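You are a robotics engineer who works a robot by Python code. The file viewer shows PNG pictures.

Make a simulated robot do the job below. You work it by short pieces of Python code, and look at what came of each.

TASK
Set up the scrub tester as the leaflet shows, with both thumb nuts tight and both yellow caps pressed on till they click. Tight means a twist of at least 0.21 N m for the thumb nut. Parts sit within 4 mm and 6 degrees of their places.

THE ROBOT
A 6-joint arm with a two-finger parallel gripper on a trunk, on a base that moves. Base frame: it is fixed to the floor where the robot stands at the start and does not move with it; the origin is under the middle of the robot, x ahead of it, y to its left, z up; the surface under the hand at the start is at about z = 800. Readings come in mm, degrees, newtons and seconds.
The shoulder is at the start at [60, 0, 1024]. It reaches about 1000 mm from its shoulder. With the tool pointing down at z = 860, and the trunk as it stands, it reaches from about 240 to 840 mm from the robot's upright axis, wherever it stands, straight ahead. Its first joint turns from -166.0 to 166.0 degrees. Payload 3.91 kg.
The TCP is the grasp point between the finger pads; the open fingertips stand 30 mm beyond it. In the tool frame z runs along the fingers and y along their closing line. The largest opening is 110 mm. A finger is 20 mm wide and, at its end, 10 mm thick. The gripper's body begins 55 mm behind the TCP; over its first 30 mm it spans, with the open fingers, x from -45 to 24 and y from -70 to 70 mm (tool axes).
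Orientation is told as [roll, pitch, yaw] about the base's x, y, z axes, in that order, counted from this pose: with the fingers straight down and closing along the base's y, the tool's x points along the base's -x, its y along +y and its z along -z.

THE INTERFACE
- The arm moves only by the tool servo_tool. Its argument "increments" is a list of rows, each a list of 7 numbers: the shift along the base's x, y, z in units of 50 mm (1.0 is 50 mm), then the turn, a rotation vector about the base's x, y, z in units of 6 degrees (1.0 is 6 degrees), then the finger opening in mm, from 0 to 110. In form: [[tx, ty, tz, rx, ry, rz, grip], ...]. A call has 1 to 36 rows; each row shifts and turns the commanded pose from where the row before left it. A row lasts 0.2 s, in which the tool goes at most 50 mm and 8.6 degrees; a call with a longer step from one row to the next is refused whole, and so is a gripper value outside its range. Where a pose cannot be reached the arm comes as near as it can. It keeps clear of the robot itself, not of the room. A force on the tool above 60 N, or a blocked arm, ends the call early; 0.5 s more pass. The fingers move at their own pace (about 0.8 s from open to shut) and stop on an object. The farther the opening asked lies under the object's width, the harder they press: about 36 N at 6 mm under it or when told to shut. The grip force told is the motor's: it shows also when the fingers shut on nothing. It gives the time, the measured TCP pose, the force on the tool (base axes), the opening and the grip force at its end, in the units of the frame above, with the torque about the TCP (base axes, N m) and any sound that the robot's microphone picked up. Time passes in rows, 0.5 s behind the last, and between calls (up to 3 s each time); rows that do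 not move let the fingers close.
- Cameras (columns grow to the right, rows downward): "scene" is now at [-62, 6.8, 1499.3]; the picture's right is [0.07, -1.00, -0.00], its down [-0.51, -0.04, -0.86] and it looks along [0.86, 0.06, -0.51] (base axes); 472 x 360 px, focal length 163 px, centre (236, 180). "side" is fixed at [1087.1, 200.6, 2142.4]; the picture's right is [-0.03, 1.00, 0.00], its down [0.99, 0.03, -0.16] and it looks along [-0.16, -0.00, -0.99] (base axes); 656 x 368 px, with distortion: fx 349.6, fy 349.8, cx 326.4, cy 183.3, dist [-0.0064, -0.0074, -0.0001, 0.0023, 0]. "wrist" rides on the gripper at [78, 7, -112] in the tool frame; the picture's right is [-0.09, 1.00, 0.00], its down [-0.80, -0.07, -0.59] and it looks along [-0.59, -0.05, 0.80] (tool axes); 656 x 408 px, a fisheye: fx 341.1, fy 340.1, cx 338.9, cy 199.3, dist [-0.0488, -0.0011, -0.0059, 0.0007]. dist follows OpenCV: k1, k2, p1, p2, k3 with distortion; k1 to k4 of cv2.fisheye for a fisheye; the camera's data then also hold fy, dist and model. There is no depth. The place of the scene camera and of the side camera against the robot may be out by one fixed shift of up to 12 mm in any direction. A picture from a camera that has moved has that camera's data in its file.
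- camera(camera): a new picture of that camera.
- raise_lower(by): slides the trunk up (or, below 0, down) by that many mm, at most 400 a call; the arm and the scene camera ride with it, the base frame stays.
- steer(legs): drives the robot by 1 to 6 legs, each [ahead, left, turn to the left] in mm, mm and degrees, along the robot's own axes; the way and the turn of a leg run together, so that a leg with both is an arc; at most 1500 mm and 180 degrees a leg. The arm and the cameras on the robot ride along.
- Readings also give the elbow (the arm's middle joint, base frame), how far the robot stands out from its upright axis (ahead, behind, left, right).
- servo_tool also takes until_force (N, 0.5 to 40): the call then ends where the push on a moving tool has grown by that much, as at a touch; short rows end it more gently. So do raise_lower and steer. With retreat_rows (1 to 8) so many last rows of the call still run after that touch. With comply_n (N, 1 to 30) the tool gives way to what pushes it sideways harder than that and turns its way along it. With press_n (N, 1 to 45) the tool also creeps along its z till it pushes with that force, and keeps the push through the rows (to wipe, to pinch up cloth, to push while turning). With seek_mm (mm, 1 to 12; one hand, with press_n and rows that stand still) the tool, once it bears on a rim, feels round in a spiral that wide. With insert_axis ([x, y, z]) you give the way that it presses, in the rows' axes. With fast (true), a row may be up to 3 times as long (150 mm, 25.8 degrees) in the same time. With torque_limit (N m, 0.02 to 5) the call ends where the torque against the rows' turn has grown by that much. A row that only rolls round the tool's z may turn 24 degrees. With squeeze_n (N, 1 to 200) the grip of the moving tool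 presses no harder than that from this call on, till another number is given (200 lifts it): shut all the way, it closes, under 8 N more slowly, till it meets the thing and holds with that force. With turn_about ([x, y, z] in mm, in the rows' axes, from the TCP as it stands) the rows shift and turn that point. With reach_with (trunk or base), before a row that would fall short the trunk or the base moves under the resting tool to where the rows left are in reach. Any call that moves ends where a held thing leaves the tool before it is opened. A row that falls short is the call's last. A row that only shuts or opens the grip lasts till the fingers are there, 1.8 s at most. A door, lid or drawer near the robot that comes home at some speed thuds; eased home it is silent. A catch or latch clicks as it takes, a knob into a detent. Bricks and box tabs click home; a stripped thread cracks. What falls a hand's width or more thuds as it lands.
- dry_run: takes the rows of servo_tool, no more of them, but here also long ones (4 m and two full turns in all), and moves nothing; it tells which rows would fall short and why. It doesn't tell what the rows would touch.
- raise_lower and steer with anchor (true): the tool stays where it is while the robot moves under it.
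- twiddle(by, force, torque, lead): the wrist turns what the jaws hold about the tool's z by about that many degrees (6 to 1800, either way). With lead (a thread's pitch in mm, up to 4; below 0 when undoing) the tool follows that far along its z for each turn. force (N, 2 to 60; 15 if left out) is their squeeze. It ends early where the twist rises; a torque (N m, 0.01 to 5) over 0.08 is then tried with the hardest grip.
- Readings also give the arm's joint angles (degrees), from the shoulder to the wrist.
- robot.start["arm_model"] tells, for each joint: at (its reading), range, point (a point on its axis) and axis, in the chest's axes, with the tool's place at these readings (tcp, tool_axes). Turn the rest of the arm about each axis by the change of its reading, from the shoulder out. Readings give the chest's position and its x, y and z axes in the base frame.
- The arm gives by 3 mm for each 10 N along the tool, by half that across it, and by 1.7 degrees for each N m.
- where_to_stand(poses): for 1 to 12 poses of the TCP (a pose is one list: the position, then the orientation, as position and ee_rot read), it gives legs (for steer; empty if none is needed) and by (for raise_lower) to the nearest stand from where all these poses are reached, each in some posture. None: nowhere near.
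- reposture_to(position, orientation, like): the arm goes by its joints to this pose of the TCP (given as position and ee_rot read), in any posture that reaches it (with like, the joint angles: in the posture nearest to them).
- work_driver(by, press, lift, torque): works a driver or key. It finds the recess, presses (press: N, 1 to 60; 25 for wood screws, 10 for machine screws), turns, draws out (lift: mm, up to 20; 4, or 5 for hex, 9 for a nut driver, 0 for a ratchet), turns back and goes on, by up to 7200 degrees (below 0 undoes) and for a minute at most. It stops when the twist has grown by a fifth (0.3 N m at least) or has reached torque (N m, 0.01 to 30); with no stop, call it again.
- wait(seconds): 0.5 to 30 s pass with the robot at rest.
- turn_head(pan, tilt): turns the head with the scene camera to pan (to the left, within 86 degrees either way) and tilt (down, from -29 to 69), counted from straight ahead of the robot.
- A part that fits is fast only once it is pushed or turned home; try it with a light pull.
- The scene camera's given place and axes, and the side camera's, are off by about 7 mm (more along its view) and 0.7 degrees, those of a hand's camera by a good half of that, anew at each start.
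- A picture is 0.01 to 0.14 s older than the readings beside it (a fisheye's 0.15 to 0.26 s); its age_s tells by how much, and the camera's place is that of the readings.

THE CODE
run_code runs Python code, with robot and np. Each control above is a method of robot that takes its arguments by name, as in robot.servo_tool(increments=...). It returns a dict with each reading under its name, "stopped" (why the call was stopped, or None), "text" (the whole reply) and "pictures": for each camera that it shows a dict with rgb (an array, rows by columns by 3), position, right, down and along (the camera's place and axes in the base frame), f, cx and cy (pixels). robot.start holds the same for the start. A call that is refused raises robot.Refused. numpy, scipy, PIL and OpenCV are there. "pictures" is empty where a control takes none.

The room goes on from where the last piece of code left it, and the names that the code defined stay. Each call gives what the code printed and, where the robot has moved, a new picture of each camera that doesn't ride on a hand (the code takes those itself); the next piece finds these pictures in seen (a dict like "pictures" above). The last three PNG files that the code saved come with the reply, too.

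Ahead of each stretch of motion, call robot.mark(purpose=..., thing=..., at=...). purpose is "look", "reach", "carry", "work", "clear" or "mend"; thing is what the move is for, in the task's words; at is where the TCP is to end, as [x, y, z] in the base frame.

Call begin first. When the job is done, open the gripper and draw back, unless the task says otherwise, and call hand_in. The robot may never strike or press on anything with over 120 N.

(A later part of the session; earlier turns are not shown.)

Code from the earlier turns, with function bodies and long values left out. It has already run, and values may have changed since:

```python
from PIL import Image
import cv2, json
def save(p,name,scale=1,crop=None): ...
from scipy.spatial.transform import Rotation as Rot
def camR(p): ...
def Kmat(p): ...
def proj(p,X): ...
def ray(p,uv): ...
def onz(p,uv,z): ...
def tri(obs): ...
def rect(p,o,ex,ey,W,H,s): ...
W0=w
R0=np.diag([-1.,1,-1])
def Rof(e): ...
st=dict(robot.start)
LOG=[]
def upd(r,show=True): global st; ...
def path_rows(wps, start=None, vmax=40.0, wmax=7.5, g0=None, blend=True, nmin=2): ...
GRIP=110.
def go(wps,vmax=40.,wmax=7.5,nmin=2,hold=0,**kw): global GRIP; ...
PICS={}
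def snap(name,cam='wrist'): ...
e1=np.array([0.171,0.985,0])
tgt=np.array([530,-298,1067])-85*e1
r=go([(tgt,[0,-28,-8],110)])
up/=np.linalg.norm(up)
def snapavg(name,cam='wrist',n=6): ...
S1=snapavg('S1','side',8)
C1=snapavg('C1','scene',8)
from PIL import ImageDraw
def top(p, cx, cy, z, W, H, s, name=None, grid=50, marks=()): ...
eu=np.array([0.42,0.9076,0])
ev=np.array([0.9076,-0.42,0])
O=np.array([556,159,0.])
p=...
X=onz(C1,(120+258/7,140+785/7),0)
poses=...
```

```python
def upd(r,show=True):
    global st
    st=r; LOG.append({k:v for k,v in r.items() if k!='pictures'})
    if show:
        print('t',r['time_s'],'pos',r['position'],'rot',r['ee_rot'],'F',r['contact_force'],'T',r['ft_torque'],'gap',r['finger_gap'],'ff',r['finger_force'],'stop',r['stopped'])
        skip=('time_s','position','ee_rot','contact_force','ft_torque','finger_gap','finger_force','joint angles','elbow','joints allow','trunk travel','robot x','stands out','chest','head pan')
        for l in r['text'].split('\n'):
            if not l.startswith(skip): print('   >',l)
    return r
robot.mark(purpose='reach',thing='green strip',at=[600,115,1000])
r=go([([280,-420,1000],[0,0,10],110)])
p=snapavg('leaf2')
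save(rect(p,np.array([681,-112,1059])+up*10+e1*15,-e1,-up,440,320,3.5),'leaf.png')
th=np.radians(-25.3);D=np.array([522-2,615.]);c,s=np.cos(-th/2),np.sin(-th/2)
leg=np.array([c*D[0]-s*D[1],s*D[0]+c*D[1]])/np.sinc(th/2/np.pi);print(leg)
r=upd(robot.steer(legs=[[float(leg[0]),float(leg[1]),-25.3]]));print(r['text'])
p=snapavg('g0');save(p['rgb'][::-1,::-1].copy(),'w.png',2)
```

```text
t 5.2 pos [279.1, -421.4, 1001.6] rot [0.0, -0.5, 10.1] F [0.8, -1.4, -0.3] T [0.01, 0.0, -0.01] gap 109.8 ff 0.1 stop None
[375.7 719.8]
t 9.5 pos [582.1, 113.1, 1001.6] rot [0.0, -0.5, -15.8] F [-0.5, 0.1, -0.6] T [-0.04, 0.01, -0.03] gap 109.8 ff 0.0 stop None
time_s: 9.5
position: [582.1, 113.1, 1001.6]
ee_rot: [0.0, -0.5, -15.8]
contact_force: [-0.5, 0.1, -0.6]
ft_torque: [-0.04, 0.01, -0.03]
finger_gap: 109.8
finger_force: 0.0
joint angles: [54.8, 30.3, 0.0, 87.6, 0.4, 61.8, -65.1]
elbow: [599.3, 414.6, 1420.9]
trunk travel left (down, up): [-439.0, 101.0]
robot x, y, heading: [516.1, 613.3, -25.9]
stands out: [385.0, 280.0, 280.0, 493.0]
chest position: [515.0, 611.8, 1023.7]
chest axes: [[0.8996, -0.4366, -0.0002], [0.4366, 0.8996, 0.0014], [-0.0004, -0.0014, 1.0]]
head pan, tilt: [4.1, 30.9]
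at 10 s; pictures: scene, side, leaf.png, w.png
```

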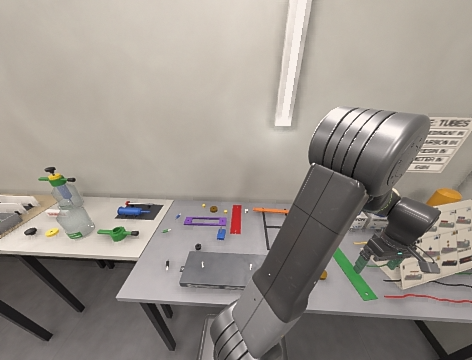

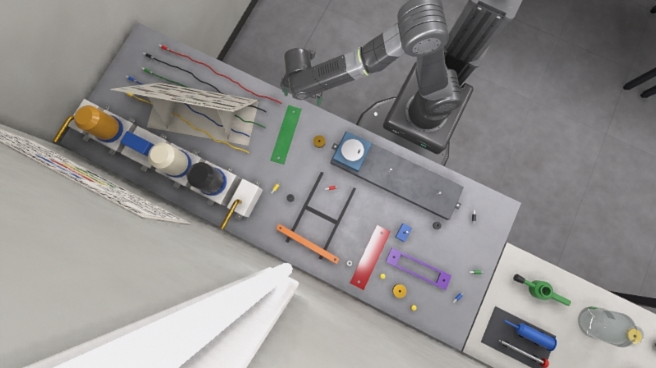

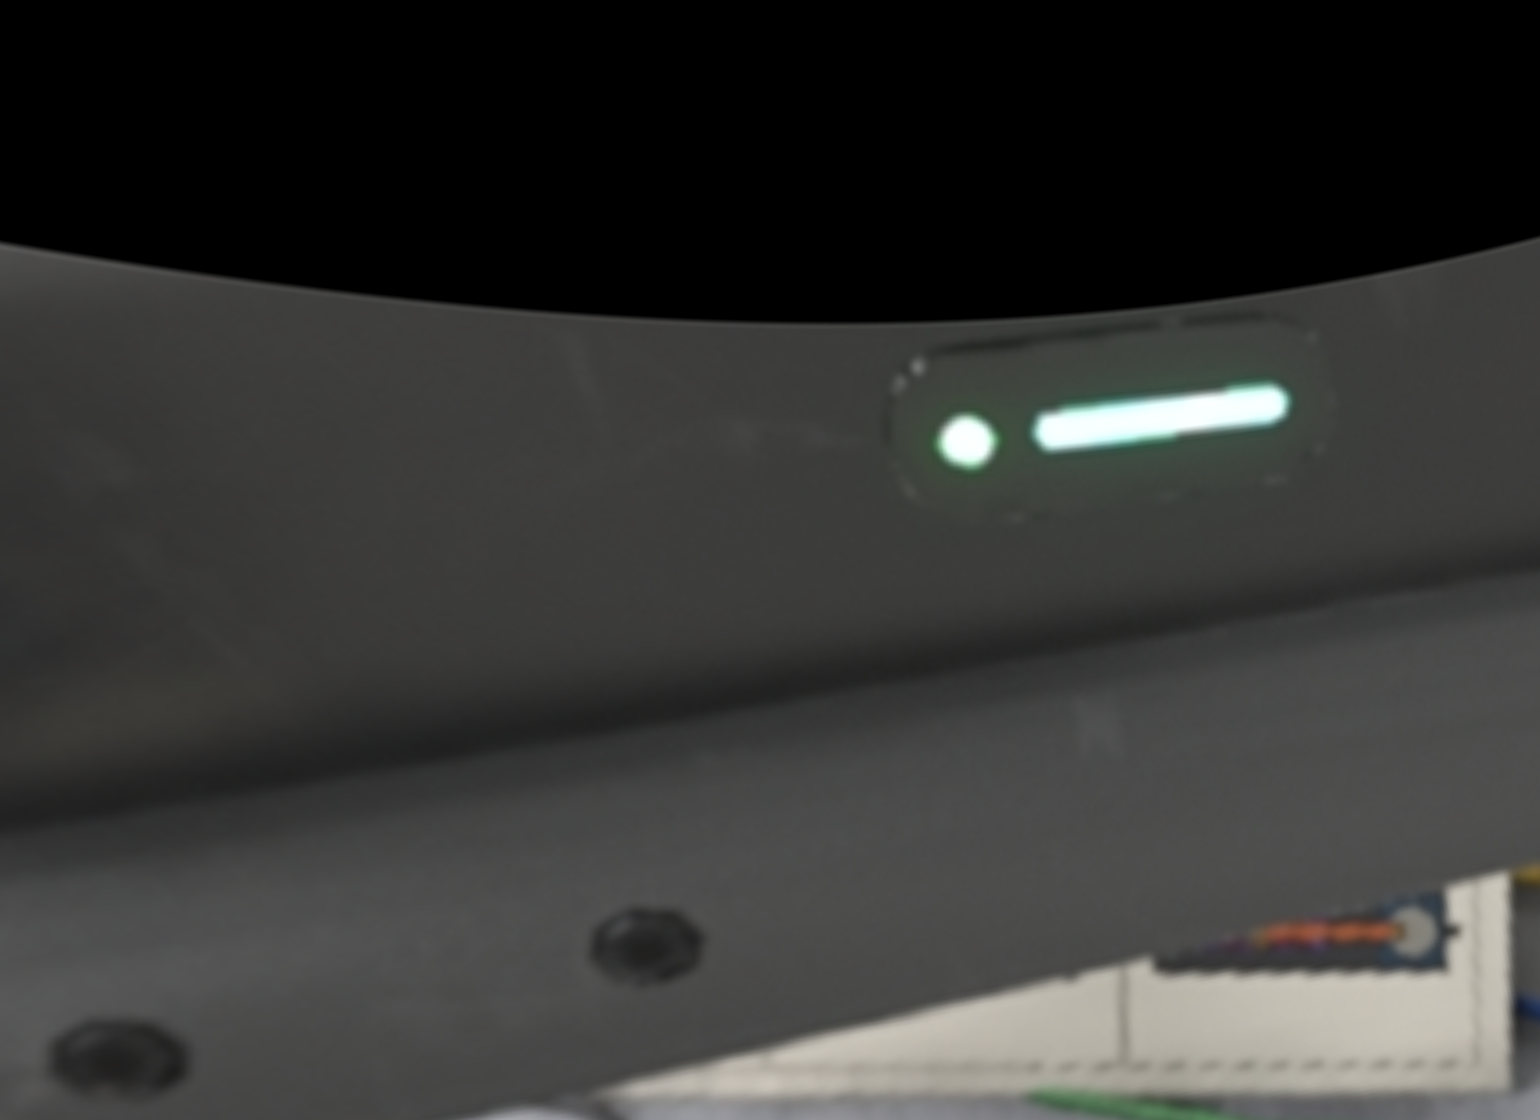

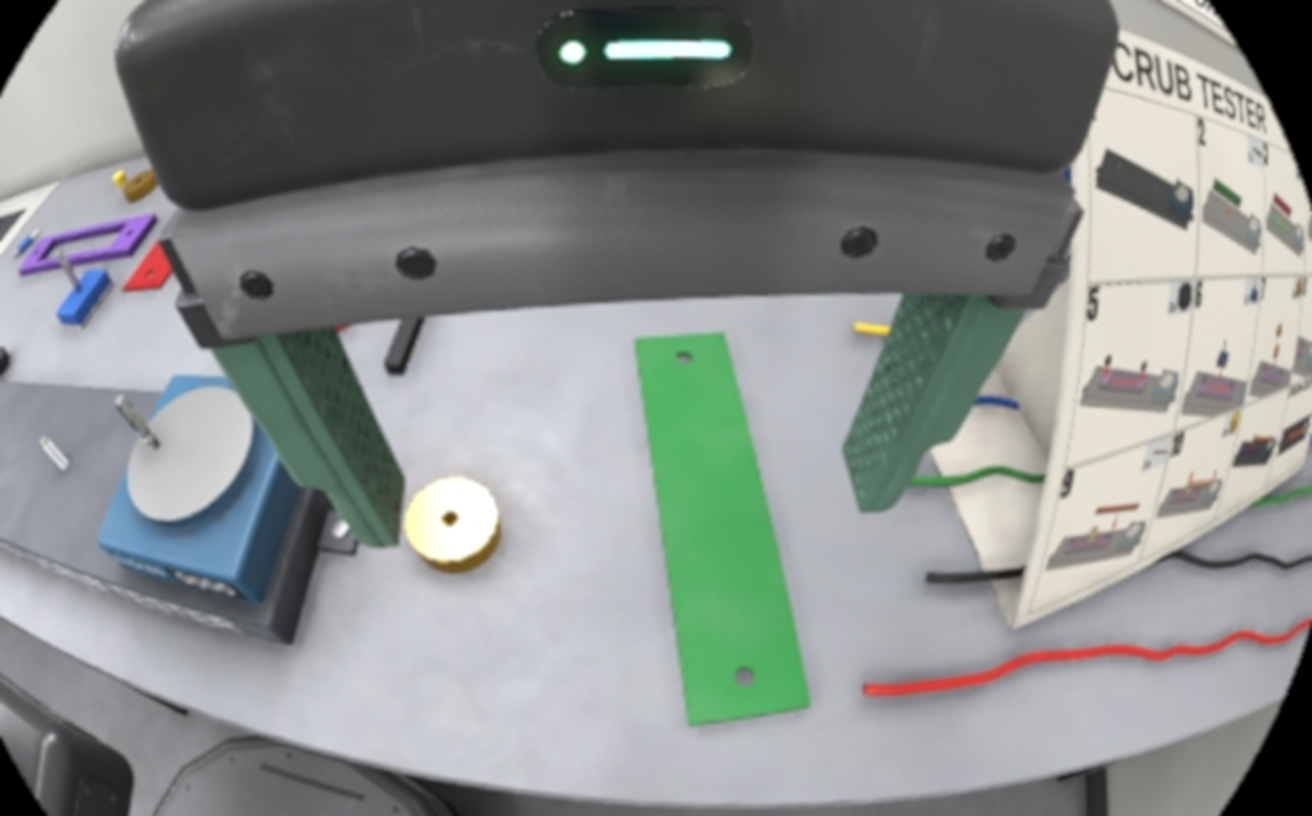

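```python
p=PICS['g0']
top(p,670,30,800,200,290,4,'top.png',20)
def toolcam(p):
    R=Rof(p['rot']).as_matrix()@R0
    return R.T@(p['position']-p['tcp']), R.T@camR(p)
for k in ['leaf1','leaf2','g0']:
    t,R=toolcam(PICS[k]);print(k,np.round(t,2).tolist(),np.round(R.T,4).tolist())
def zoom(p,c,h,s,name=None,pts=(),flip=True,hy=None,gain=1):
    hy=hy or h
    x0,y0=int(round(c[0]))-h,int(round(c[1]))-hy
    u,v=np.meshgrid(x0+np.arange(2*h*s+1)/s,y0+np.arange(2*hy*s+1)/s)
    im=cv2.remap(p['rgb'],u.astype(np.float32),v.astype(np.float32),cv2.INTER_CUBIC)
    if gain!=1: im=(255*(im/255.)**(1/gain)).astype(np.uint8)
    if flip: im=im[::-1,::-1].copy()
    I=Image.fromarray(im);d=ImageDraw.Draw(I)
    f=(lambda x,y:((x0+2*h-x)*s,(y0+2*hy-y)*s)) if flip else (lambda x,y:((x-x0)*s,(y-y0)*s))
    g=10 if s>=5 else 20
    for x in range(-(-x0//g)*g,x0+2*h+1,g):
        a,b=f(x,0);d.line([a,0,a,6],fill=(255,255,0));d.text((a-8,7),str(x),fill=(255,255,0))
    for y in range(-(-y0//g)*g,y0+2*hy+1,g):
        a,b=f(0,y);d.line([0,b,6,b],fill=(255,255,0));d.text((8,b-5),str(y),fill=(255,255,0))
    for x,y in np.reshape(pts,(-1,2)):
        a,b=f(x,y);d.ellipse([a-1,b-1,a+1,b+1],fill=(255,0,255))
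    if name:I.save(name)
    return I
def mont(ims,name):
    W=sum(i.width+4 for i in ims);H=max(i.height for i in ims);M=Image.new('RGB',(W,H));x=0
    for i in ims:M.paste(i,(x,0));x+=i.width+4
    M.save(name)
mont([zoom(p,(283,66),40,8),zoom(p,(600,192),45,8)],'z.png')
```

```text
leaf1 [77.8, 6.79, -112.1] [[-0.0855, 0.9963, 0.0003], [-0.8, -0.0685, -0.5961], [-0.5939, -0.0512, 0.8029]]
leaf2 [78.78, 7.81, -112.89] [[-0.0884, 0.9961, 0.0002], [-0.8023, -0.071, -0.5927], [-0.5904, -0.0526, 0.8054]]
g0 [79.35, 5.85, -112.9] [[-0.088, 0.9961, 0.0001], [-0.8013, -0.0707, -0.5941], [-0.5918, -0.0524, 0.8044]]
at 10 s; pictures: top.png, z.png
```

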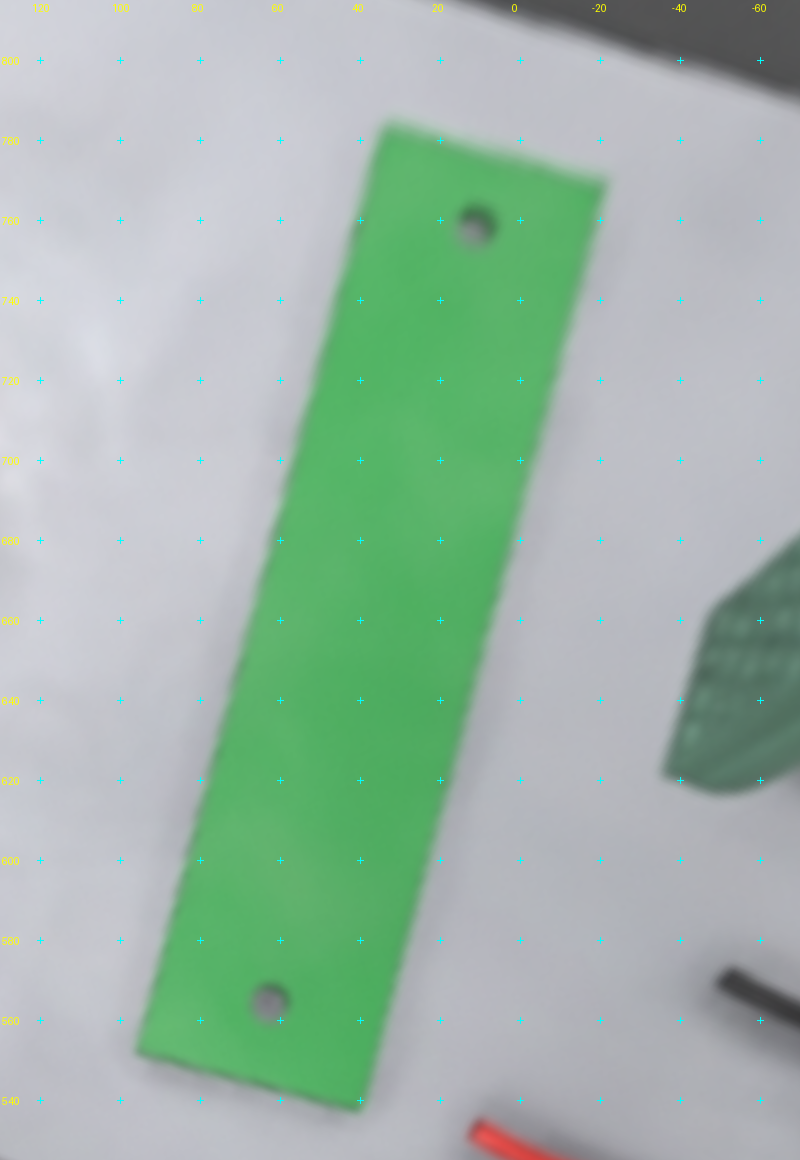

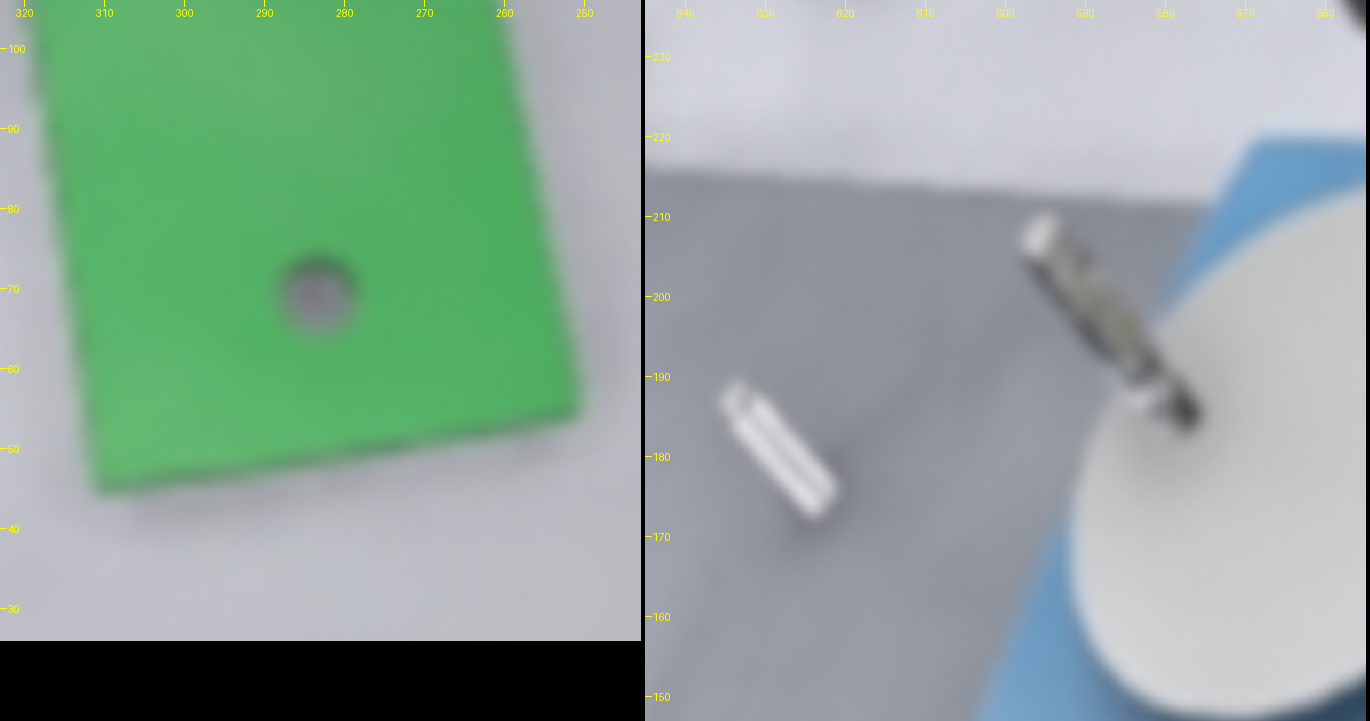

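```python
np.set_printoptions(precision=2,suppress=True,linewidth=160)
W0['tcp']=np.array(robot.start['position']);W0['rot']=np.zeros(3);W0['gap']=109.8;PICS['W0']=W0
ks=['W0','leaf1','leaf2','g0']
TC=np.mean([toolcam(PICS[k])[0] for k in ks],0);RC=Rot.from_matrix([toolcam(PICS[k])[1] for k in ks]).mean().as_matrix()
print(TC,np.round(RC.T,4).tolist())
def tcp_from_cam(p):
    R=camR(p)@RC.T
    return p['position']-R@TC, Rot.from_matrix(R@R0).as_euler('xyz',degrees=True)
AM=robot.start['arm_model']
def fk(r):
    q=np.array(r['joint angles'])-AM['at'];R=np.eye(3);t=np.zeros(3)
    for i in range(7):
        a=np.array(AM['axis'][i]);
        if not a.any():continue
        Ri=Rot.from_rotvec(a/np.linalg.norm(a)*q[i],degrees=True).as_matrix();pt=np.array(AM['point'][i])
        t=R@(pt-Ri@pt)+t;R=R@Ri
    P=R@np.array(AM['tcp'])+t;RR=R@np.array(AM['tool_axes']).T
    C=np.array(r['chest axes']).T
    return C@P+r['chest position'],Rot.from_matrix(C@RR@R0).as_euler('xyz',degrees=True)
for k,r in zip(ks,[robot.start]+LOG): print(k,tcp_from_cam(PICS[k]),PICS[k]['tcp'],PICS[k]['rot'],fk(r))
a=[robot.camera(camera='wrist')['pictures']['wrist'] for i in range(3)]
print([q['position'] for q in a],[q['age_s'] for q in a],np.std(a[0]['rgb'].astype(float)-a[1]['rgb']))
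mont([zoom(p,(220,180),50,7,gain=1.3),zoom(p,(475,170),50,7,gain=1.3)],'z.png')
```

```text
[  78.71    6.84 -112.4 ] [[-0.088, 0.9961, 0.0], [-0.8011, -0.0707, -0.5943], [-0.592, -0.0523, 0.8042]]
W0 (array([ 453.31, -217.93, 1124.41]), array([ 0.03, -0.01, -0.11])) [ 453.5 -217.9 1125.1] [0. 0. 0.] (array([ 451.52, -216.87, 1125.44]), array([-0.01, -0.  ,  0.11]))
leaf1 (array([ 516.29, -380.26, 1067.54]), array([  0.1 , -27.92,  -7.94])) [ 515.2 -380.2 1067.1] [  0.2 -27.8  -8.1] (array([ 514.63, -379.73, 1068.09]), array([  0.13, -27.91,  -7.95]))
leaf2 (array([ 278.64, -420.53, 1001.94]), array([-0.  , -0.39, 10.08])) [ 279.1 -421.4 1001.6] [ 0.  -0.5 10.1] (array([ 277.8 , -419.89, 1002.41]), array([-0.  , -0.43, 10.12]))
g0 (array([ 581.17,  112.32, 1002.07]), array([ -0.  ,  -0.48, -15.8 ])) [ 582.1  113.1 1001.6] [  0.   -0.5 -15.8] (array([ 581.52,  112.82, 1002.01]), array([ -0.08,  -0.48, -15.77]))
[array([ 506.4,  140.6, 1113.8]), array([ 506.4,  140.6, 1113.8]), array([ 506.4,  140.6, 1113.8])] [0.191, 0.191, 0.191] 3.996795460250835
at 10 s; pictures: z.png
```

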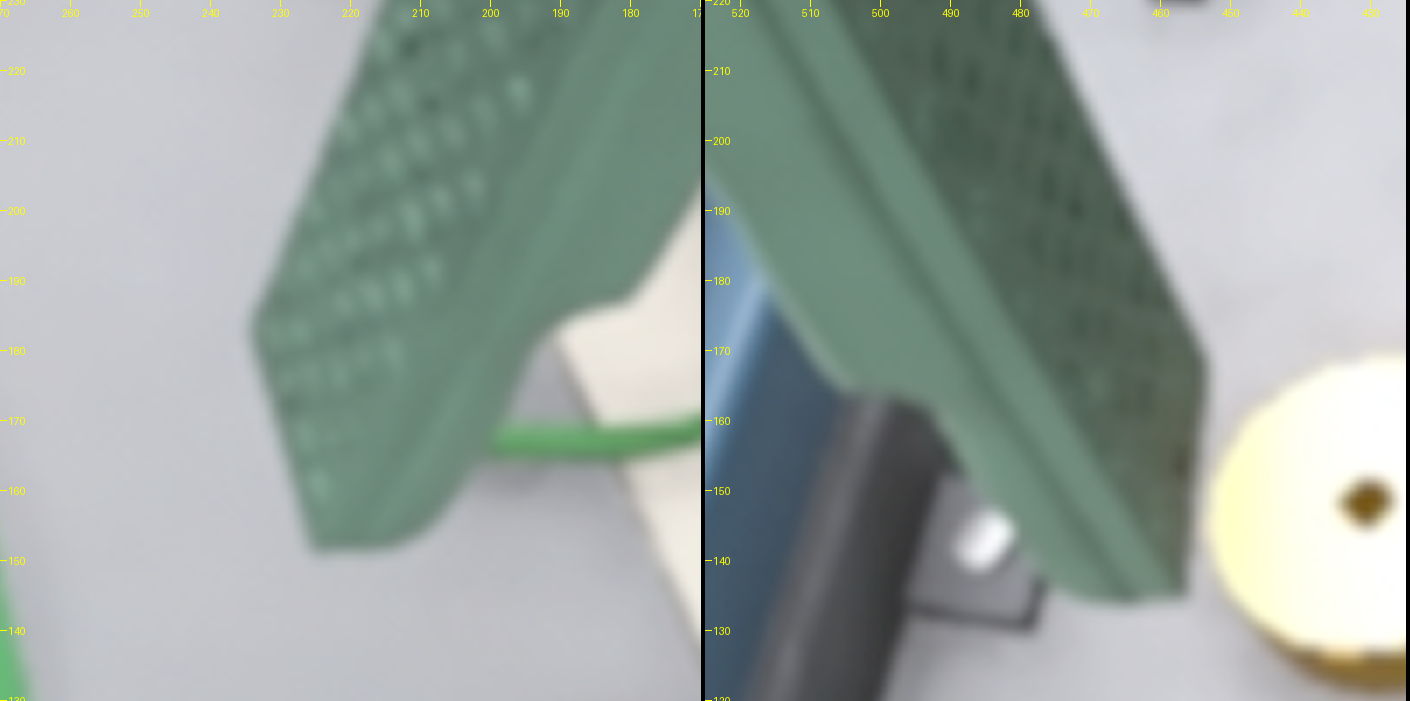

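```python
from scipy.optimize import least_squares
from scipy.ndimage import map_coordinates, gaussian_filter, gaussian_filter1d
def mkcam(p,t,R):
    q=dict(p);q['position']=np.array(t,float);q['right'],q['down'],q['along']=R.T;return q
pt=mkcam(p,TC,RC)
F=np.array([[10,-54.9,30],[-10,-54.9,30],[10,54.9,30],[-10,54.9,30]])
obs=np.array([[225.5,150.8],[234.7,183.3],[456,134.5],[453,168]])
print(proj(pt,F)-obs);print(onz(pt,obs,30))
def edge_pts(p,uv,nrm,w=4,chan=None,sign=0):
    # sub-pixel strongest colour edge along normals
    im=p['rgb'].astype(float);s=np.arange(-w,w+.01,.1)
    X=uv[:,None,:]+s[None,:,None]*nrm[:,None,:]
    v=np.stack([map_coordinates(im[...,c],[X[...,1],X[...,0]],order=1,mode='nearest') for c in range(3)],-1)
    g=gaussian_filter1d(v,6,axis=1,order=1,mode='nearest')*10
    if chan is None: m=np.linalg.norm(g,axis=-1)
    else:
        m=g@np.array(chan,float); m=np.abs(m) if sign==0 else m*sign
    i=m.argmax(1);k=np.arange(len(uv))
    return X[k,i],m[k,i],s[i]
def line_edge(p,a,b,n=30,**kw):
    a=np.array(a,float);b=np.array(b,float);uv=a+np.linspace(0,1,n)[:,None]*(b-a);d=(b-a)/np.linalg.norm(b-a)
    return edge_pts(p,uv,np.tile([-d[1],d[0]],(n,1)),**kw)
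eR=line_edge(p,(232,190),(205,255))[0];eL=line_edge(p,(456,175),(488,238))[0]
tR=line_edge(p,(226,154),(233.5,179),15)[0];tL=line_edge(p,(456,138),(453.5,164),15,w=2)[0]
def ony(p,uv,y):
    d=ray(p,uv);return p['position']+d*((y-p['position'][1])/d[:,1])[:,None]
print(ony(pt,eR,-54.9)[::5],ony(pt,eL,54.9)[::5],ony(pt,tR,-54.9)[::4],ony(pt,tL,54.9)[::4],sep='\n')
```

```text
[[ 0.17 -2.85]
 [ 0.59 -1.7 ]
 [-3.75 -4.34]
 [-3.77 -2.21]]
[[  8.45 -55.41  30.  ]
 [-11.01 -55.51  30.  ]
 [  7.6   57.02  30.  ]
 [-11.45  57.09  30.  ]]
[[ -9.95 -54.9   22.45]
 [-10.33 -54.9   13.45]
 [-10.51 -54.9    4.95]
 [-10.59 -54.9   -3.02]
 [-10.29 -54.9  -10.77]
 [-10.45 -54.9  -17.67]]
[[ -7.89  54.9   18.08]
 [ -7.97  54.9    9.01]
 [ -8.04  54.9    0.66]
 [ -8.27  54.9   -6.9 ]
 [ -8.38  54.9  -14.05]
 [ -8.39  54.9  -20.82]]
[[  7.25 -54.9   28.87]
 [  3.1  -54.9   28.91]
 [ -1.06 -54.9   28.77]
 [ -5.4  -54.9   28.84]]
[[ 8.98 54.9  23.59]
 [ 4.73 54.9  24.27]
 [ 0.98 54.9  23.73]
 [-3.27 54.9  24.01]]
at 10 s; pictures: none, as the robot has not moved
```

```python
def fuse(p,r=None):
    a,b=tcp_from_cam(p)
    p['P']=(a+p['tcp'])/2;p['E']=(b+p['rot'])/2
    if r is not None:
        p['r']={k:v for k,v in r.items() if k!='pictures'}
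for k,r in zip(ks,[robot.start]+LOG): fuse(PICS[k],r)
MT=TC.copy();MR=RC.copy()
s=least_squares(lambda x:np.r_[(proj(mkcam(p,TC+x[:3],Rot.from_rotvec(x[3:],degrees=True).as_matrix()@RC),F)-obs).ravel()/.5,x[:3]/3,x[3:]/.3],np.zeros(6))
print(s.x,s.fun)
MT=TC+s.x[:3];MR=Rot.from_rotvec(s.x[3:],degrees=True).as_matrix()@RC
def RT(E): return Rof(E).as_matrix()@R0
def cal(p):
    if isinstance(p,str):p=PICS[p]
    R=RT(p.get('Eb',p['E']));return mkcam(p,p.get('Pb',p['P'])+R@MT,R@MR)
def tcam(p):
    if isinstance(p,str):p=PICS[p]
    return mkcam(p,MT,MR)
def look(name,n=6,show=True):
    p=snapavg(name,'wrist',n);fuse(p,st)
    if show:
        save(p['rgb'][:290][::-1,::-1].copy(),'w.png',2)
    print(name,'P',p['P'],'E',p['E'],'fk',*fk(st))
    return p
h1=onz(cal('g0'),(283.3,69.2),803);h2=onz(cal('g0'),(313.5,229.3),803);print(h1,h2,np.linalg.norm(h2-h1))
d=(h2-h1)/np.linalg.norm(h2-h1);yaw=np.degrees(np.arctan2(d[1],d[0]));g=h1+60*d;print(g,yaw)
robot.mark(purpose='reach',thing='green strip',at=[float(g[0]),float(g[1]),830])
go([([g[0],g[1],895],[0,0,yaw],76),([g[0],g[1],850],[0,0,yaw],76)])
p=look('g1')
top(cal(p),630,45,803,140,220,5,'top.png',20,marks=[(*h1[:2],5),(*g[:2],1)])
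```

```text
[ 0.28 -0.92  3.43  0.11 -0.17 -0.22] [-0.11 -1.38  0.96  1.76  0.13 -2.58 -0.95  2.33  0.09 -0.31  1.14  0.36 -0.56 -0.73]
[564.23  63.15 803.  ] [755.97  12.85 803.  ] 198.22658531636696
[622.26  47.92 803.  ] -14.700250403059814
t 11.5 pos [623.1, 49.6, 849.3] rot [-0.2, 0.0, -14.6] F [-0.1, -0.1, 0.2] T [-0.03, 0.0, -0.02] gap 77.0 ff 0.0 stop None
g1 P [622.81  49.81 849.02] E [ -0.2   -0.04 -14.56] fk [621.97  49.36 849.65] [ -0.25  -0.08 -14.61]
at 11 s; pictures: scene, side, w.png, top.png
```

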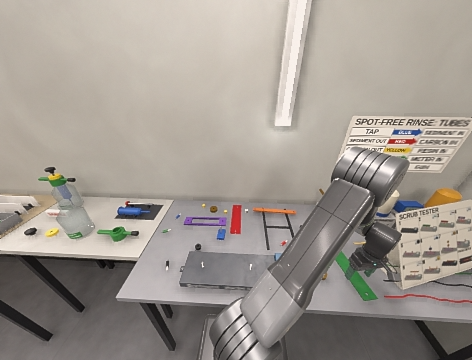

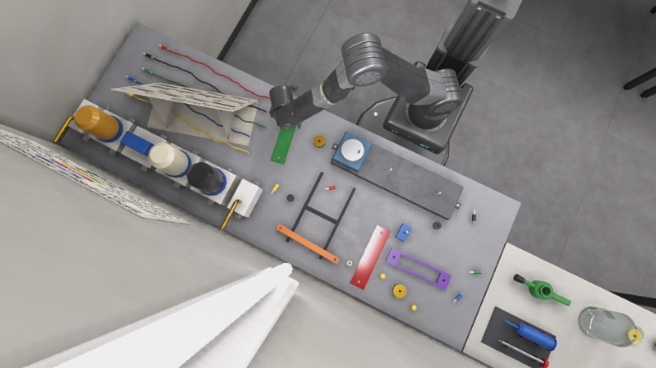

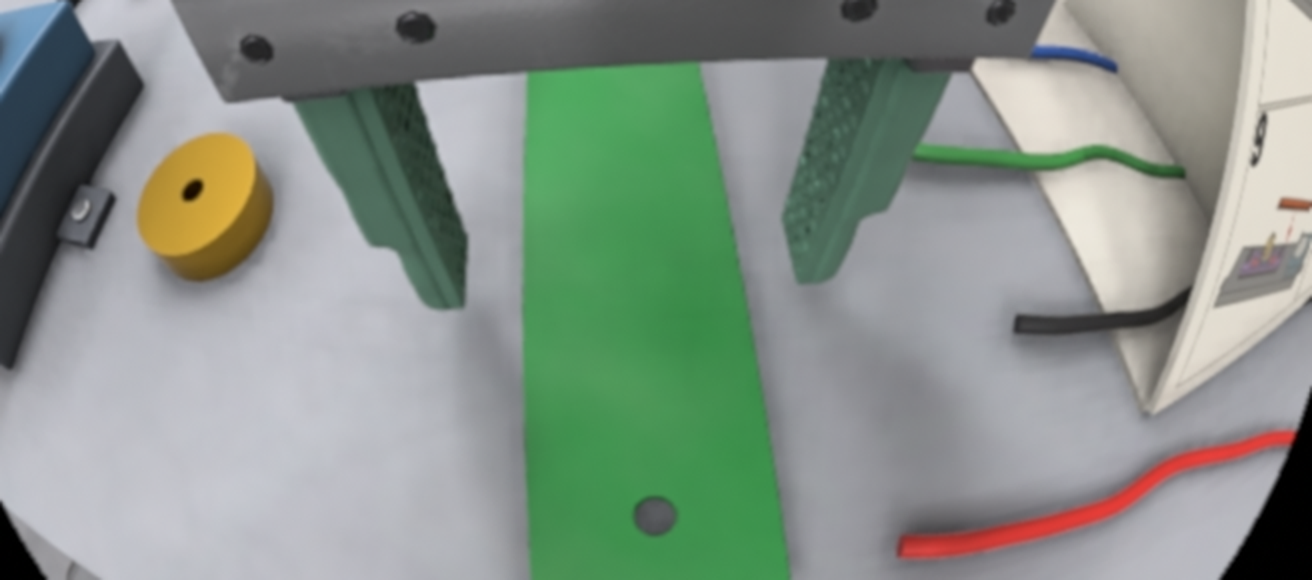

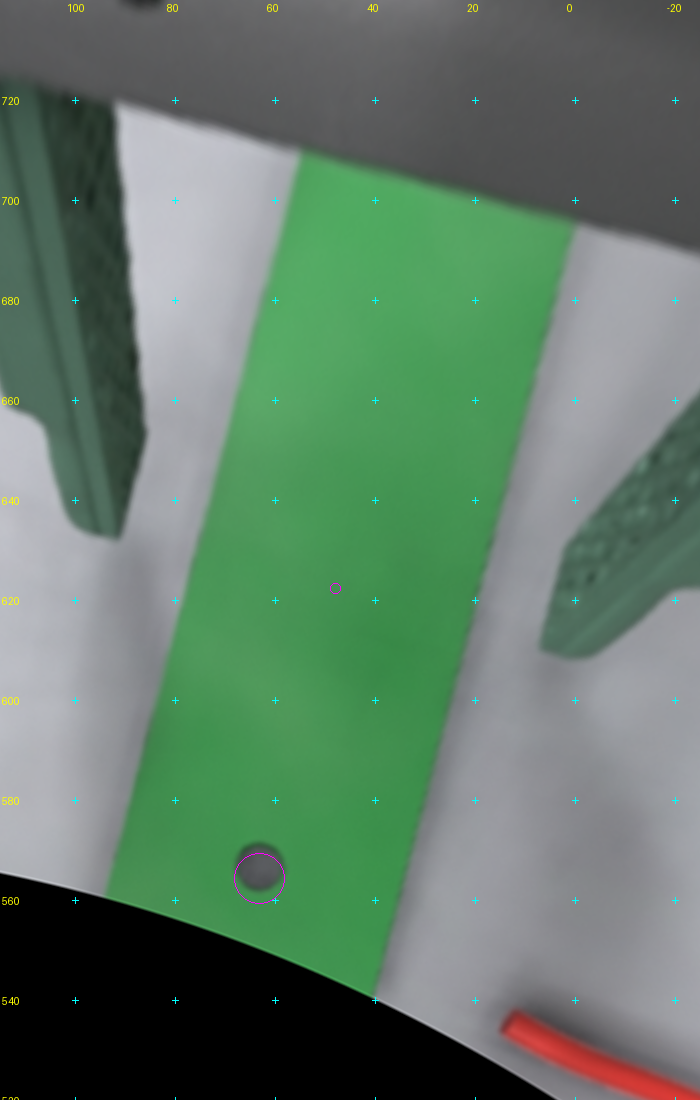

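```python
def circ_edges(k,c,z,r,a0=0,a1=360,n=48,w=3,thr=3,cam=None,**kw):
    q=cam or cal(k);a=np.radians(np.linspace(a0,a1,n,endpoint=(a1-a0<360)))
    f=lambda a:proj(q,np.c_[c[0]+r*np.cos(a),c[1]+r*np.sin(a),np.full(len(a),z)])
    uv=f(a);t=f(a+1e-3)-uv;t/=np.linalg.norm(t,axis=1,keepdims=True);nr=np.c_[-t[:,1],t[:,0]]
    nr*=np.sign(((uv-proj(q,[c[0],c[1],z]))*nr).sum(1))[:,None]
    e,m,s=edge_pts(q,uv,nr,w,**kw);ok=(m>thr)&(abs(s)<w-.25)&(e[:,1]>1)&(e[:,0]>1)&(e[:,0]<654)
    return e[ok]
def fit_circ(k,c,z,r,fixr=False,it=3,w=4,cam=None,**kw):
    q=cam or cal(k);c=np.array(c[:2],float)
    for i in range(it):
        e=circ_edges(k,c,z,r,w=w if i==0 else min(w,2.5),cam=q,**kw);X=onz(q,e,z)[:,:2]
        s=least_squares(lambda x:np.linalg.norm(X-x[:2],axis=1)-(r if fixr else x[2]),np.r_[c,r],loss='cauchy',f_scale=.15)
        c=s.x[:2];r=r if fixr else s.x[2]
    return c,r,e[abs(s.fun)<.5],np.median(abs(s.fun))
def seg_edges(k,A,B,n=30,w=3,thr=3,cam=None,**kw):
    q=cam or cal(k);A=np.array(A,float);B=np.array(B,float);X=A+np.linspace(0,1,n)[:,None]*(B-A)
    uv=proj(q,X);t=proj(q,X+1e-3*(B-A))-uv;t/=np.linalg.norm(t,axis=1,keepdims=True)
    e,m,s=edge_pts(q,uv,np.c_[-t[:,1],t[:,0]],w,**kw);ok=(m>thr)&(abs(s)<w-.25)&(e[:,1]>1)&(e[:,0]>1)&(e[:,0]<654)
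    return e[ok]
def dirv(y): return np.array([np.cos(np.radians(y)),np.sin(np.radians(y)),0]),np.array([-np.sin(np.radians(y)),np.cos(np.radians(y)),0])
IDC=mkcam(p,[0,0,0],np.eye(3))
PAR={};PRI={};OBS={}
def addobs(name,k,kind,fn,e,sig=.3,neff=4):
    e=np.reshape(e,(-1,2));OBS[(name,k)]=(k,kind,fn,ray(IDC,e),np.sqrt(min(1,neff/len(e)))/sig,e)
def resid(o,C,R,P):
    k,kind,fn,rc,wt,e=o;d=rc@R.T;g=fn(P)
    if kind=='pt':
        v=np.array(g)-C;v/=np.linalg.norm(v);return ((v-d[0])@R*341)
    if kind=='line':
        A,t=g;n=np.cross(np.array(A)-C,t);n/=np.linalg.norm(n);return d@n*341
    if kind=='circ':
        x,y,z,r=g;X=C+d*((z-C[2])/d[:,2])[:,None];u=X-[x,y,z];u/=np.linalg.norm(u,axis=1,keepdims=True)
        A=np.array([x,y,z])+r*u;n=np.cross(A-C,np.cross([0,0,1],u));n/=np.linalg.norm(n,axis=1,keepdims=True);return (d*n).sum(1)*341
    if kind=='cyl':
        x,y,r=g;h=np.linalg.norm(d[:,:2],axis=1);v=np.array([x,y])-C[:2]
        return (abs(d[:,0]*v[1]-d[:,1]*v[0])/h-r)*h/np.linalg.norm(v)*341
def BA(show=True):
    global MT,MR
    from scipy.sparse import lil_matrix
    names=list(PAR);views=sorted({o[0] for o in OBS.values()}-{'tool'});n0=6+len(names)
    def unpack(x):
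        P=dict(zip(names,x[6:n0]));mt=TC+x[:3];mr=Rot.from_rotvec(x[3:6],degrees=True).as_matrix()@RC
        cams={'tool':(mt,mr)};v=x[n0:].reshape(-1,6)
        Rs=Rot.from_euler('xyz',np.array([PICS[k]['E'] for k in views])+v[:,3:],degrees=True).as_matrix()@R0
        for i,k in enumerate(views): cams[k]=(PICS[k]['P']+v[i,:3]+Rs[i]@mt,Rs[i]@mr)
        return P,cams,v
    def f(x):
        P,cams,v=unpack(x)
        return np.concatenate([resid(o,*cams[o[0]],P)*o[4] for o in OBS.values()]+[x[:3]/3,x[3:6]/.35,(v/[.4,.4,.4,.05,.05,.05]).ravel(),[(P[k]-m)/s for k,(m,s) in PRI.items()]])
    x0=np.r_[MT-TC,Rot.from_matrix(MR@RC.T).as_rotvec(degrees=True),[PAR[k] for k in names],np.zeros(6*len(views))]
    s=least_squares(f,x0,loss='soft_l1',f_scale=2.,max_nfev=12)
    P,cams,v=unpack(s.x);PAR.update(P);MT,MR=cams['tool']
    for i,k in enumerate(views): PICS[k]['Pb']=PICS[k]['P']+v[i,:3];PICS[k]['Eb']=PICS[k]['E']+v[i,3:]
    sd=np.sqrt(np.diag(np.linalg.pinv(s.jac.T@s.jac)))
    print('mount',s.x[:6],'sd',sd[:6])
    print('  '.join('%s=%.2f(%.2f)'%(k,P[k],sd[6+i]) for i,k in enumerate(names) if show is True or k.startswith(tuple(show))))
    rr={k:np.sqrt(np.mean(resid(o,*cams[o[0]],P)**2)) for k,o in OBS.items()}
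    print('rms',{k:round(float(a),2) for k,a in rr.items() if a>.4},'med',round(np.median(list(rr.values())),2),'pose corr max',abs(v).max(0))
Z=np.array([0,0,1.])
PAR.update(gx=566.5,gy=63,gyaw=-14.7,gz=803,gw=28.3,gr=4.8,gL=100,gE=119,w1x=686,w1y=168,w1z=818,wr=24,fx=0,fz=30,fw=10,fg=0)
PRI.update(fx=(0,.3),fz=(30,.5),fw=(10,.3),fg=(0,.3))
def gl(side): return lambda P:(np.array([P['gx'],P['gy'],P['gz']])+side*P['gw']*dirv(P['gyaw'])[1],dirv(P['gyaw'])[0])
d,n=dirv(-14.7)
for k,h,a,b in [('g0',h1,-12,210),('g1',np.array([566.5,63,803]),-10,135)]:
    for sd in (1,-1): addobs('gedge%d'%sd,k,'line',gl(sd),seg_edges(k,h+a*d+sd*28.3*n,h+b*d+sd*28.3*n,40))
    c,r_,e,m=fit_circ(k,h,803,4.8);print(k,c,r_,len(e),m);addobs('gh1',k,'circ',lambda P:(P['gx'],P['gy'],P['gz'],P['gr']),e)
del PAR['gL'],PAR['gE']
X,_=tri([(cal('g0'),(430.5,148.2)),(cal('g1'),(559.2,194.7))]);print(X,_)
PAR.update(w1x=X[0],w1y=X[1],w1z=X[2])
ims=[]
for k in ['g0','g1']:
    c,r_,e,m=fit_circ(k,X,X[2],24);print(k,c,r_,len(e),m)
    addobs('w1',k,'pt',lambda P:(P['w1x'],P['w1y'],P['w1z']),proj(cal(k),[*c,X[2]]),sig=.4)
    ims.append(zoom(PICS[k],e.mean(0),42,7,pts=e))
mont(ims,'z.png')
def add_fingers(k,gap):
    q=tcam(k);pts=[]
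    for sd in (1,-1):
        y=sd*gap/2
        e=seg_edges(k,[-10,y,26],[-10,y,-15],cam=q,w=3);pts+=list(e)
        addobs('fb%d'%sd+k,'tool','line',lambda P,y=y,sd=sd:([P['fx']-P['fw'],y+sd*P['fg'],0],[0,0,1]),e,sig=.5,neff=2)
        e=seg_edges(k,[-8,y,30],[7,y,30],12,cam=q,w=2.5);pts+=list(e)
        addobs('ft%d'%sd+k,'tool','line',lambda P,y=y,sd=sd:([0,y+sd*P['fg'],P['fz']],[1,0,0]),e,sig=.5,neff=1)
        e=seg_edges(k,[10,y+sd*.8,30],[10,y+sd*3.5,30],5,cam=q,w=3.5);pts+=list(e)
        addobs('ff%d'%sd+k,'tool','line',lambda P:([P['fx']+P['fw'],0,P['fz']],[0,1,0]),e,sig=.7,neff=1)
    return pts
add_fingers('g0',109.8);pts=add_fingers('g1',77)
zoom(PICS['g1'],(340,190),130,5,'f.png',pts,hy=70)
BA()
```

```text
g0 [563.69  63.39] 4.225660827783864 33 0.15672014229248488
g1 [566.75  63.13] 4.9042415686580565 48 0.04790873154715092
[688.38 169.86 814.83] [array([-0.2,  1. ]), array([ 0.5, -1.6])]
g0 [687.39 169.92] 24.371165969638998 43 0.19244424667353677
g1 [688.97 169.39] 23.45683233007542 48 0.07416728049212473
mount [ 1.46 -1.56  3.58 -0.05 -0.61 -0.38] sd [0.68 0.5  1.   0.14 0.18 0.16]
gx=566.77(0.72)  gy=62.61(0.48)  gyaw=-14.55(0.18)  gz=800.40(1.72)  gw=29.11(0.23)  gr=4.92(0.08)  w1x=690.07(1.22)  w1y=170.70(0.71)  w1z=814.09(1.57)  wr=-7288.66(0.00)  fx=-0.01(0.30)  fz=29.92(0.50)  fw=9.62(0.16)  fg=0.29(0.26)
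rms {('gh1', 'g0'): 0.54, ('fb-1g0', 'tool'): 0.42} med 0.2 pose corr max [0.29 0.11 0.03 0.01 0.01 0.01]
at 11 s; pictures: z.png, f.png
```

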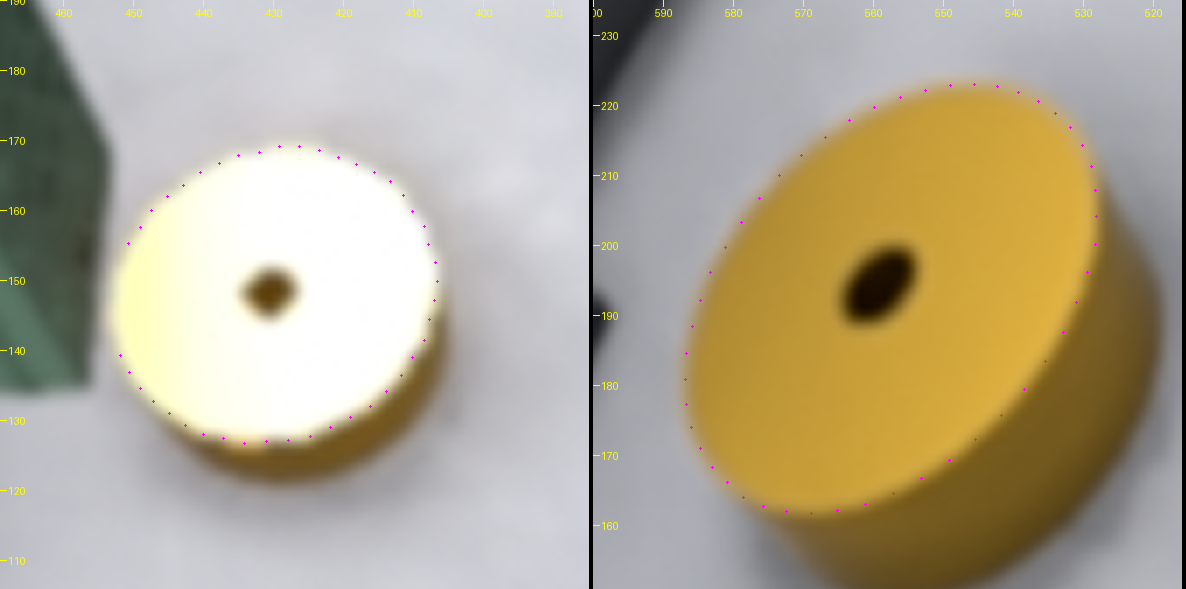

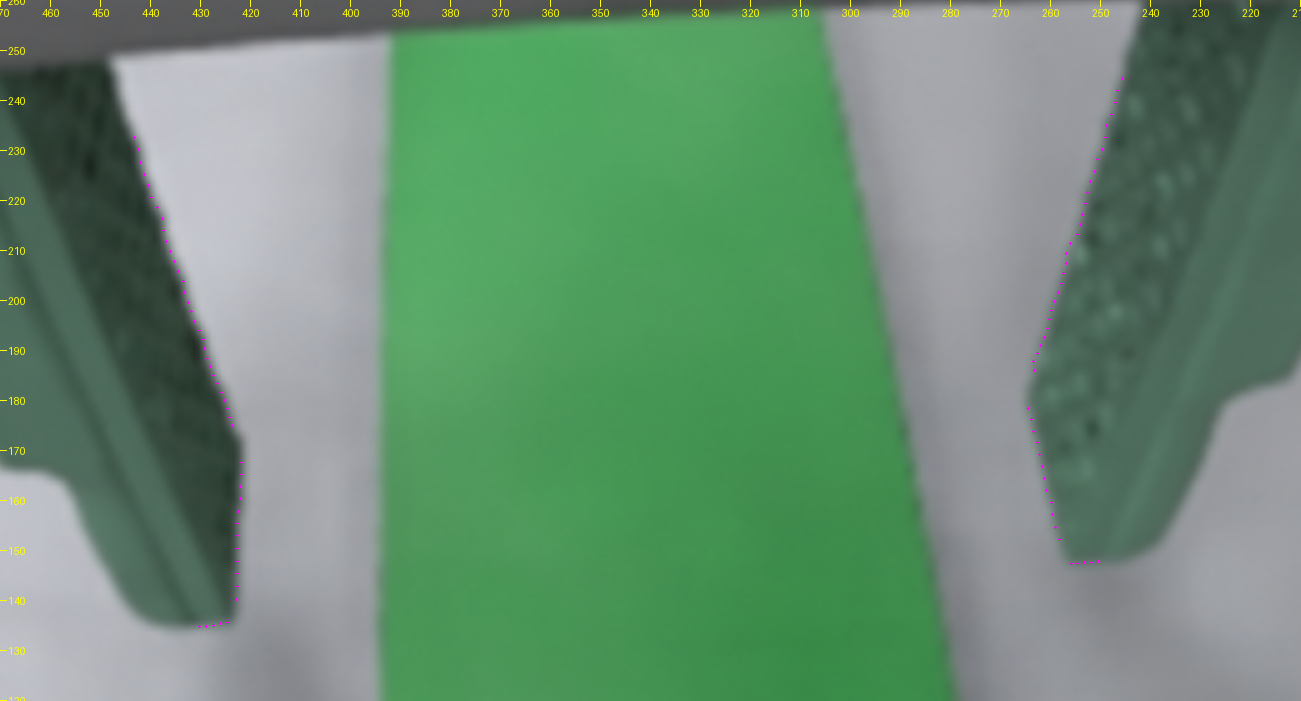

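```python
del PAR['wr']
def here():
    for k in reversed(list(PICS)):
        p=PICS[k]
        if 'r' in p and p['r']['time_s']==st['time_s']: return p.get('Pb',p['P']).copy(),p.get('Eb',p['E']).copy()
    p=robot.camera(camera='wrist')['pictures']['wrist'];a,b=tcp_from_cam(p)
    return (a+st['position'])/2,(b+st['ee_rot'])/2
def run(rows,**kw):
    global GRIP
    rows=[[float(x) for x in r] for r in rows]
    r=robot.servo_tool(increments=rows,**kw);GRIP=rows[-1][6];return upd(r)
def go(wps,vmax=40.,wmax=7.5,nmin=2,hold=0,extra=(),**kw):
    rows=path_rows(wps,start=here(),vmax=vmax,wmax=wmax,nmin=nmin)+list(extra)
    rows+=[[0,0,0,0,0,0,rows[-1][6]]]*hold
    return run(rows,**kw)
def mark(purpose,thing,at): robot.mark(purpose=purpose,thing=thing,at=[float(x) for x in at])
g=np.array([PAR['gx'],PAR['gy'],0])+60*dirv(PAR['gyaw'])[0]
go([([g[0],g[1],833],[0,0,PAR['gyaw']],68)],vmax=5,extra=[[0,0,-.02,0,0,0,68]]*9,until_force=3)
p=look('g2')
```

```text
t 14.3 pos [625.4, 46.2, 828.9] rot [0.0, 0.0, -14.5] F [0.1, 0.0, 2.5] T [0.07, -0.03, 0.03] gap 67.2 ff 0.1 stop stopped in row 12: the force on the tool changed by as much as was asked; the commanded pose now lies on the row's line, as far along as the tool got
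   > stopped in row 12: the force on the tool changed by as much as was asked; the commanded pose now lies on the row's line, as far along as the tool got
g2 P [625.59  46.21 829.1 ] E [ -0.02  -0.03 -14.52] fk [624.86  46.3  830.53] [ -0.13  -0.1  -14.58]
at 14 s; pictures: scene, side, w.png
```

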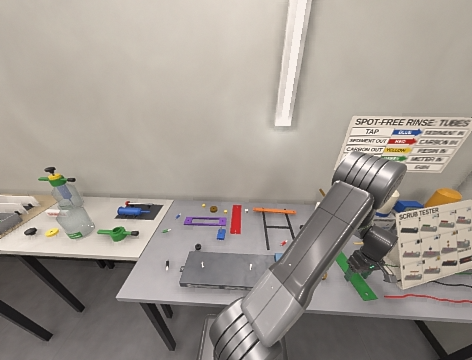

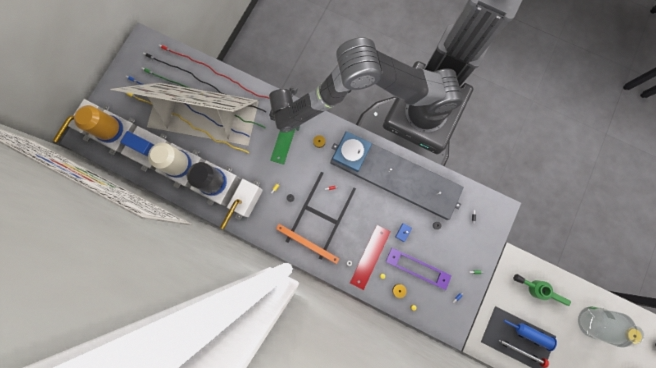

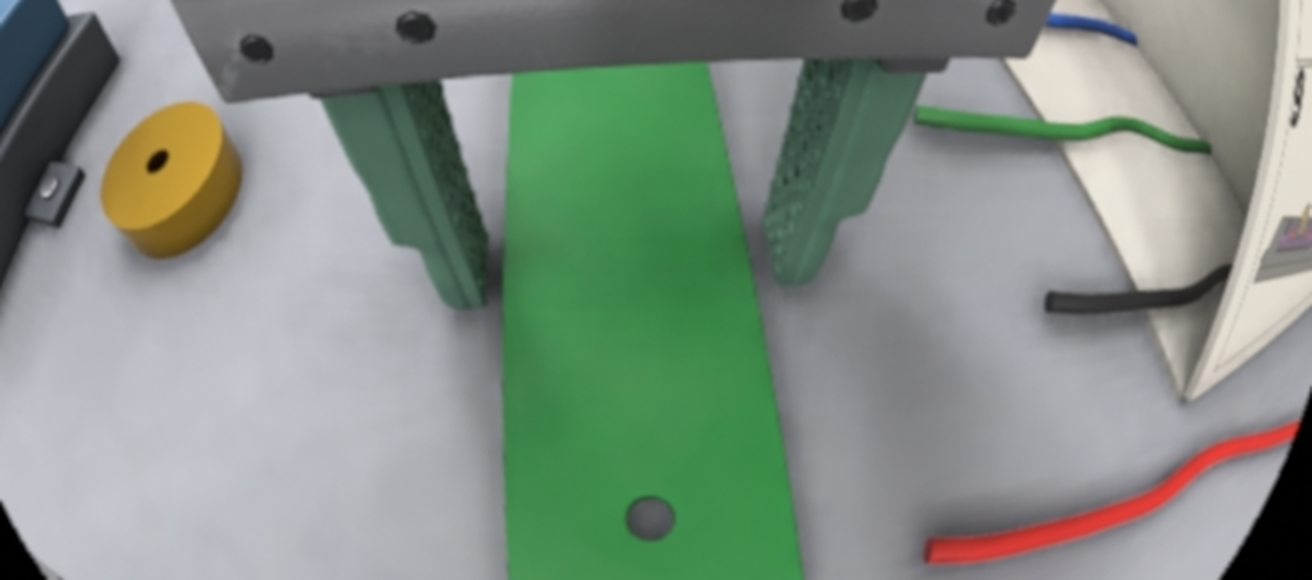

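```python
k='g2';h=np.array([PAR['gx'],PAR['gy'],802.5]);d,n=dirv(PAR['gyaw'])
for sd in (1,-1): addobs('gedge%d'%sd,k,'line',gl(sd),seg_edges(k,h-8*d+sd*28.8*n,h+118*d+sd*28.8*n,40))
c,r_,e,m=fit_circ(k,h,802.5,4.8);print(k,c,r_,len(e),m);addobs('gh1',k,'circ',lambda P:(P['gx'],P['gy'],P['gz'],P['gr']),e)
X=np.array([PAR['w1x'],PAR['w1y'],PAR['w1z']])
c,r_,e,m=fit_circ(k,X,X[2],23.7);print(c,r_,m)
addobs('w1',k,'pt',lambda P:(P['w1x'],P['w1y'],P['w1z']),proj(cal(k),[*c,X[2]]),sig=.4)
PRI['gz']=(802.7,.8)
BA()
print('pin top',tri([(cal('g0'),(595.5,207.3)),(mkcam(S1,S1['position']+[-6.5,9.5,0],camR(S1)),(240+476/4-.4,80+284/4-.4))]))
print('stud top',tri([(cal('g0'),(633.6,187.3)),(mkcam(S1,S1['position']+[-6.5,9.5,0],camR(S1)),(240+603/4-.4,80+357/4-.4))]))
mark('reach','green strip',[625,47,830])
run([[0,0.02,0.01,0,0,0,64],[0,0,0,0,0,0,0]],squeeze_n=25)
p=look('g3')
```

```text
g2 [566.83  62.06] 4.8833774989045775 48 0.04253274297452858
[689.91 169.68] 23.827101569702855 0.09963297028000184
mount [ 1.97 -1.33  2.69  0.   -0.67 -0.34] sd [0.63 0.46 0.88 0.13 0.15 0.15]
gx=566.51(0.57)  gy=62.51(0.39)  gyaw=-14.60(0.16)  gz=802.00(0.78)  gw=28.98(0.16)  gr=4.93(0.05)  w1x=689.96(0.99)  w1y=170.48(0.64)  w1z=814.90(1.12)  fx=-0.02(0.30)  fz=29.67(0.51)  fw=9.62(0.16)  fg=0.50(0.26)
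rms {('gh1', 'g0'): 0.55, ('fb-1g0', 'tool'): 0.41} med 0.17 pose corr max [0.34 0.41 0.26 0.01 0.02 0.01]
pin top (array([750.83, 320.53, 909.27]), [array([-1.6,  1. ]), array([ 0.5, -0.3])])
stud top (array([805.38, 443.26, 858.85]), [array([-0.4,  0.3]), array([ 0.2, -0.1])])
t 15.0 pos [623.6, 47.3, 830.4] rot [0.3, 0.0, -14.6] F [-0.2, -0.6, -0.5] T [0.01, 0.0, -0.01] gap 57.5 ff 15.7 stop None
g3 P [624.18  46.77 829.74] E [  0.23  -0.04 -14.59] fk [623.86  46.82 830.38] [  0.06  -0.01 -14.58]
at 15 s; pictures: scene, side, w.png
```

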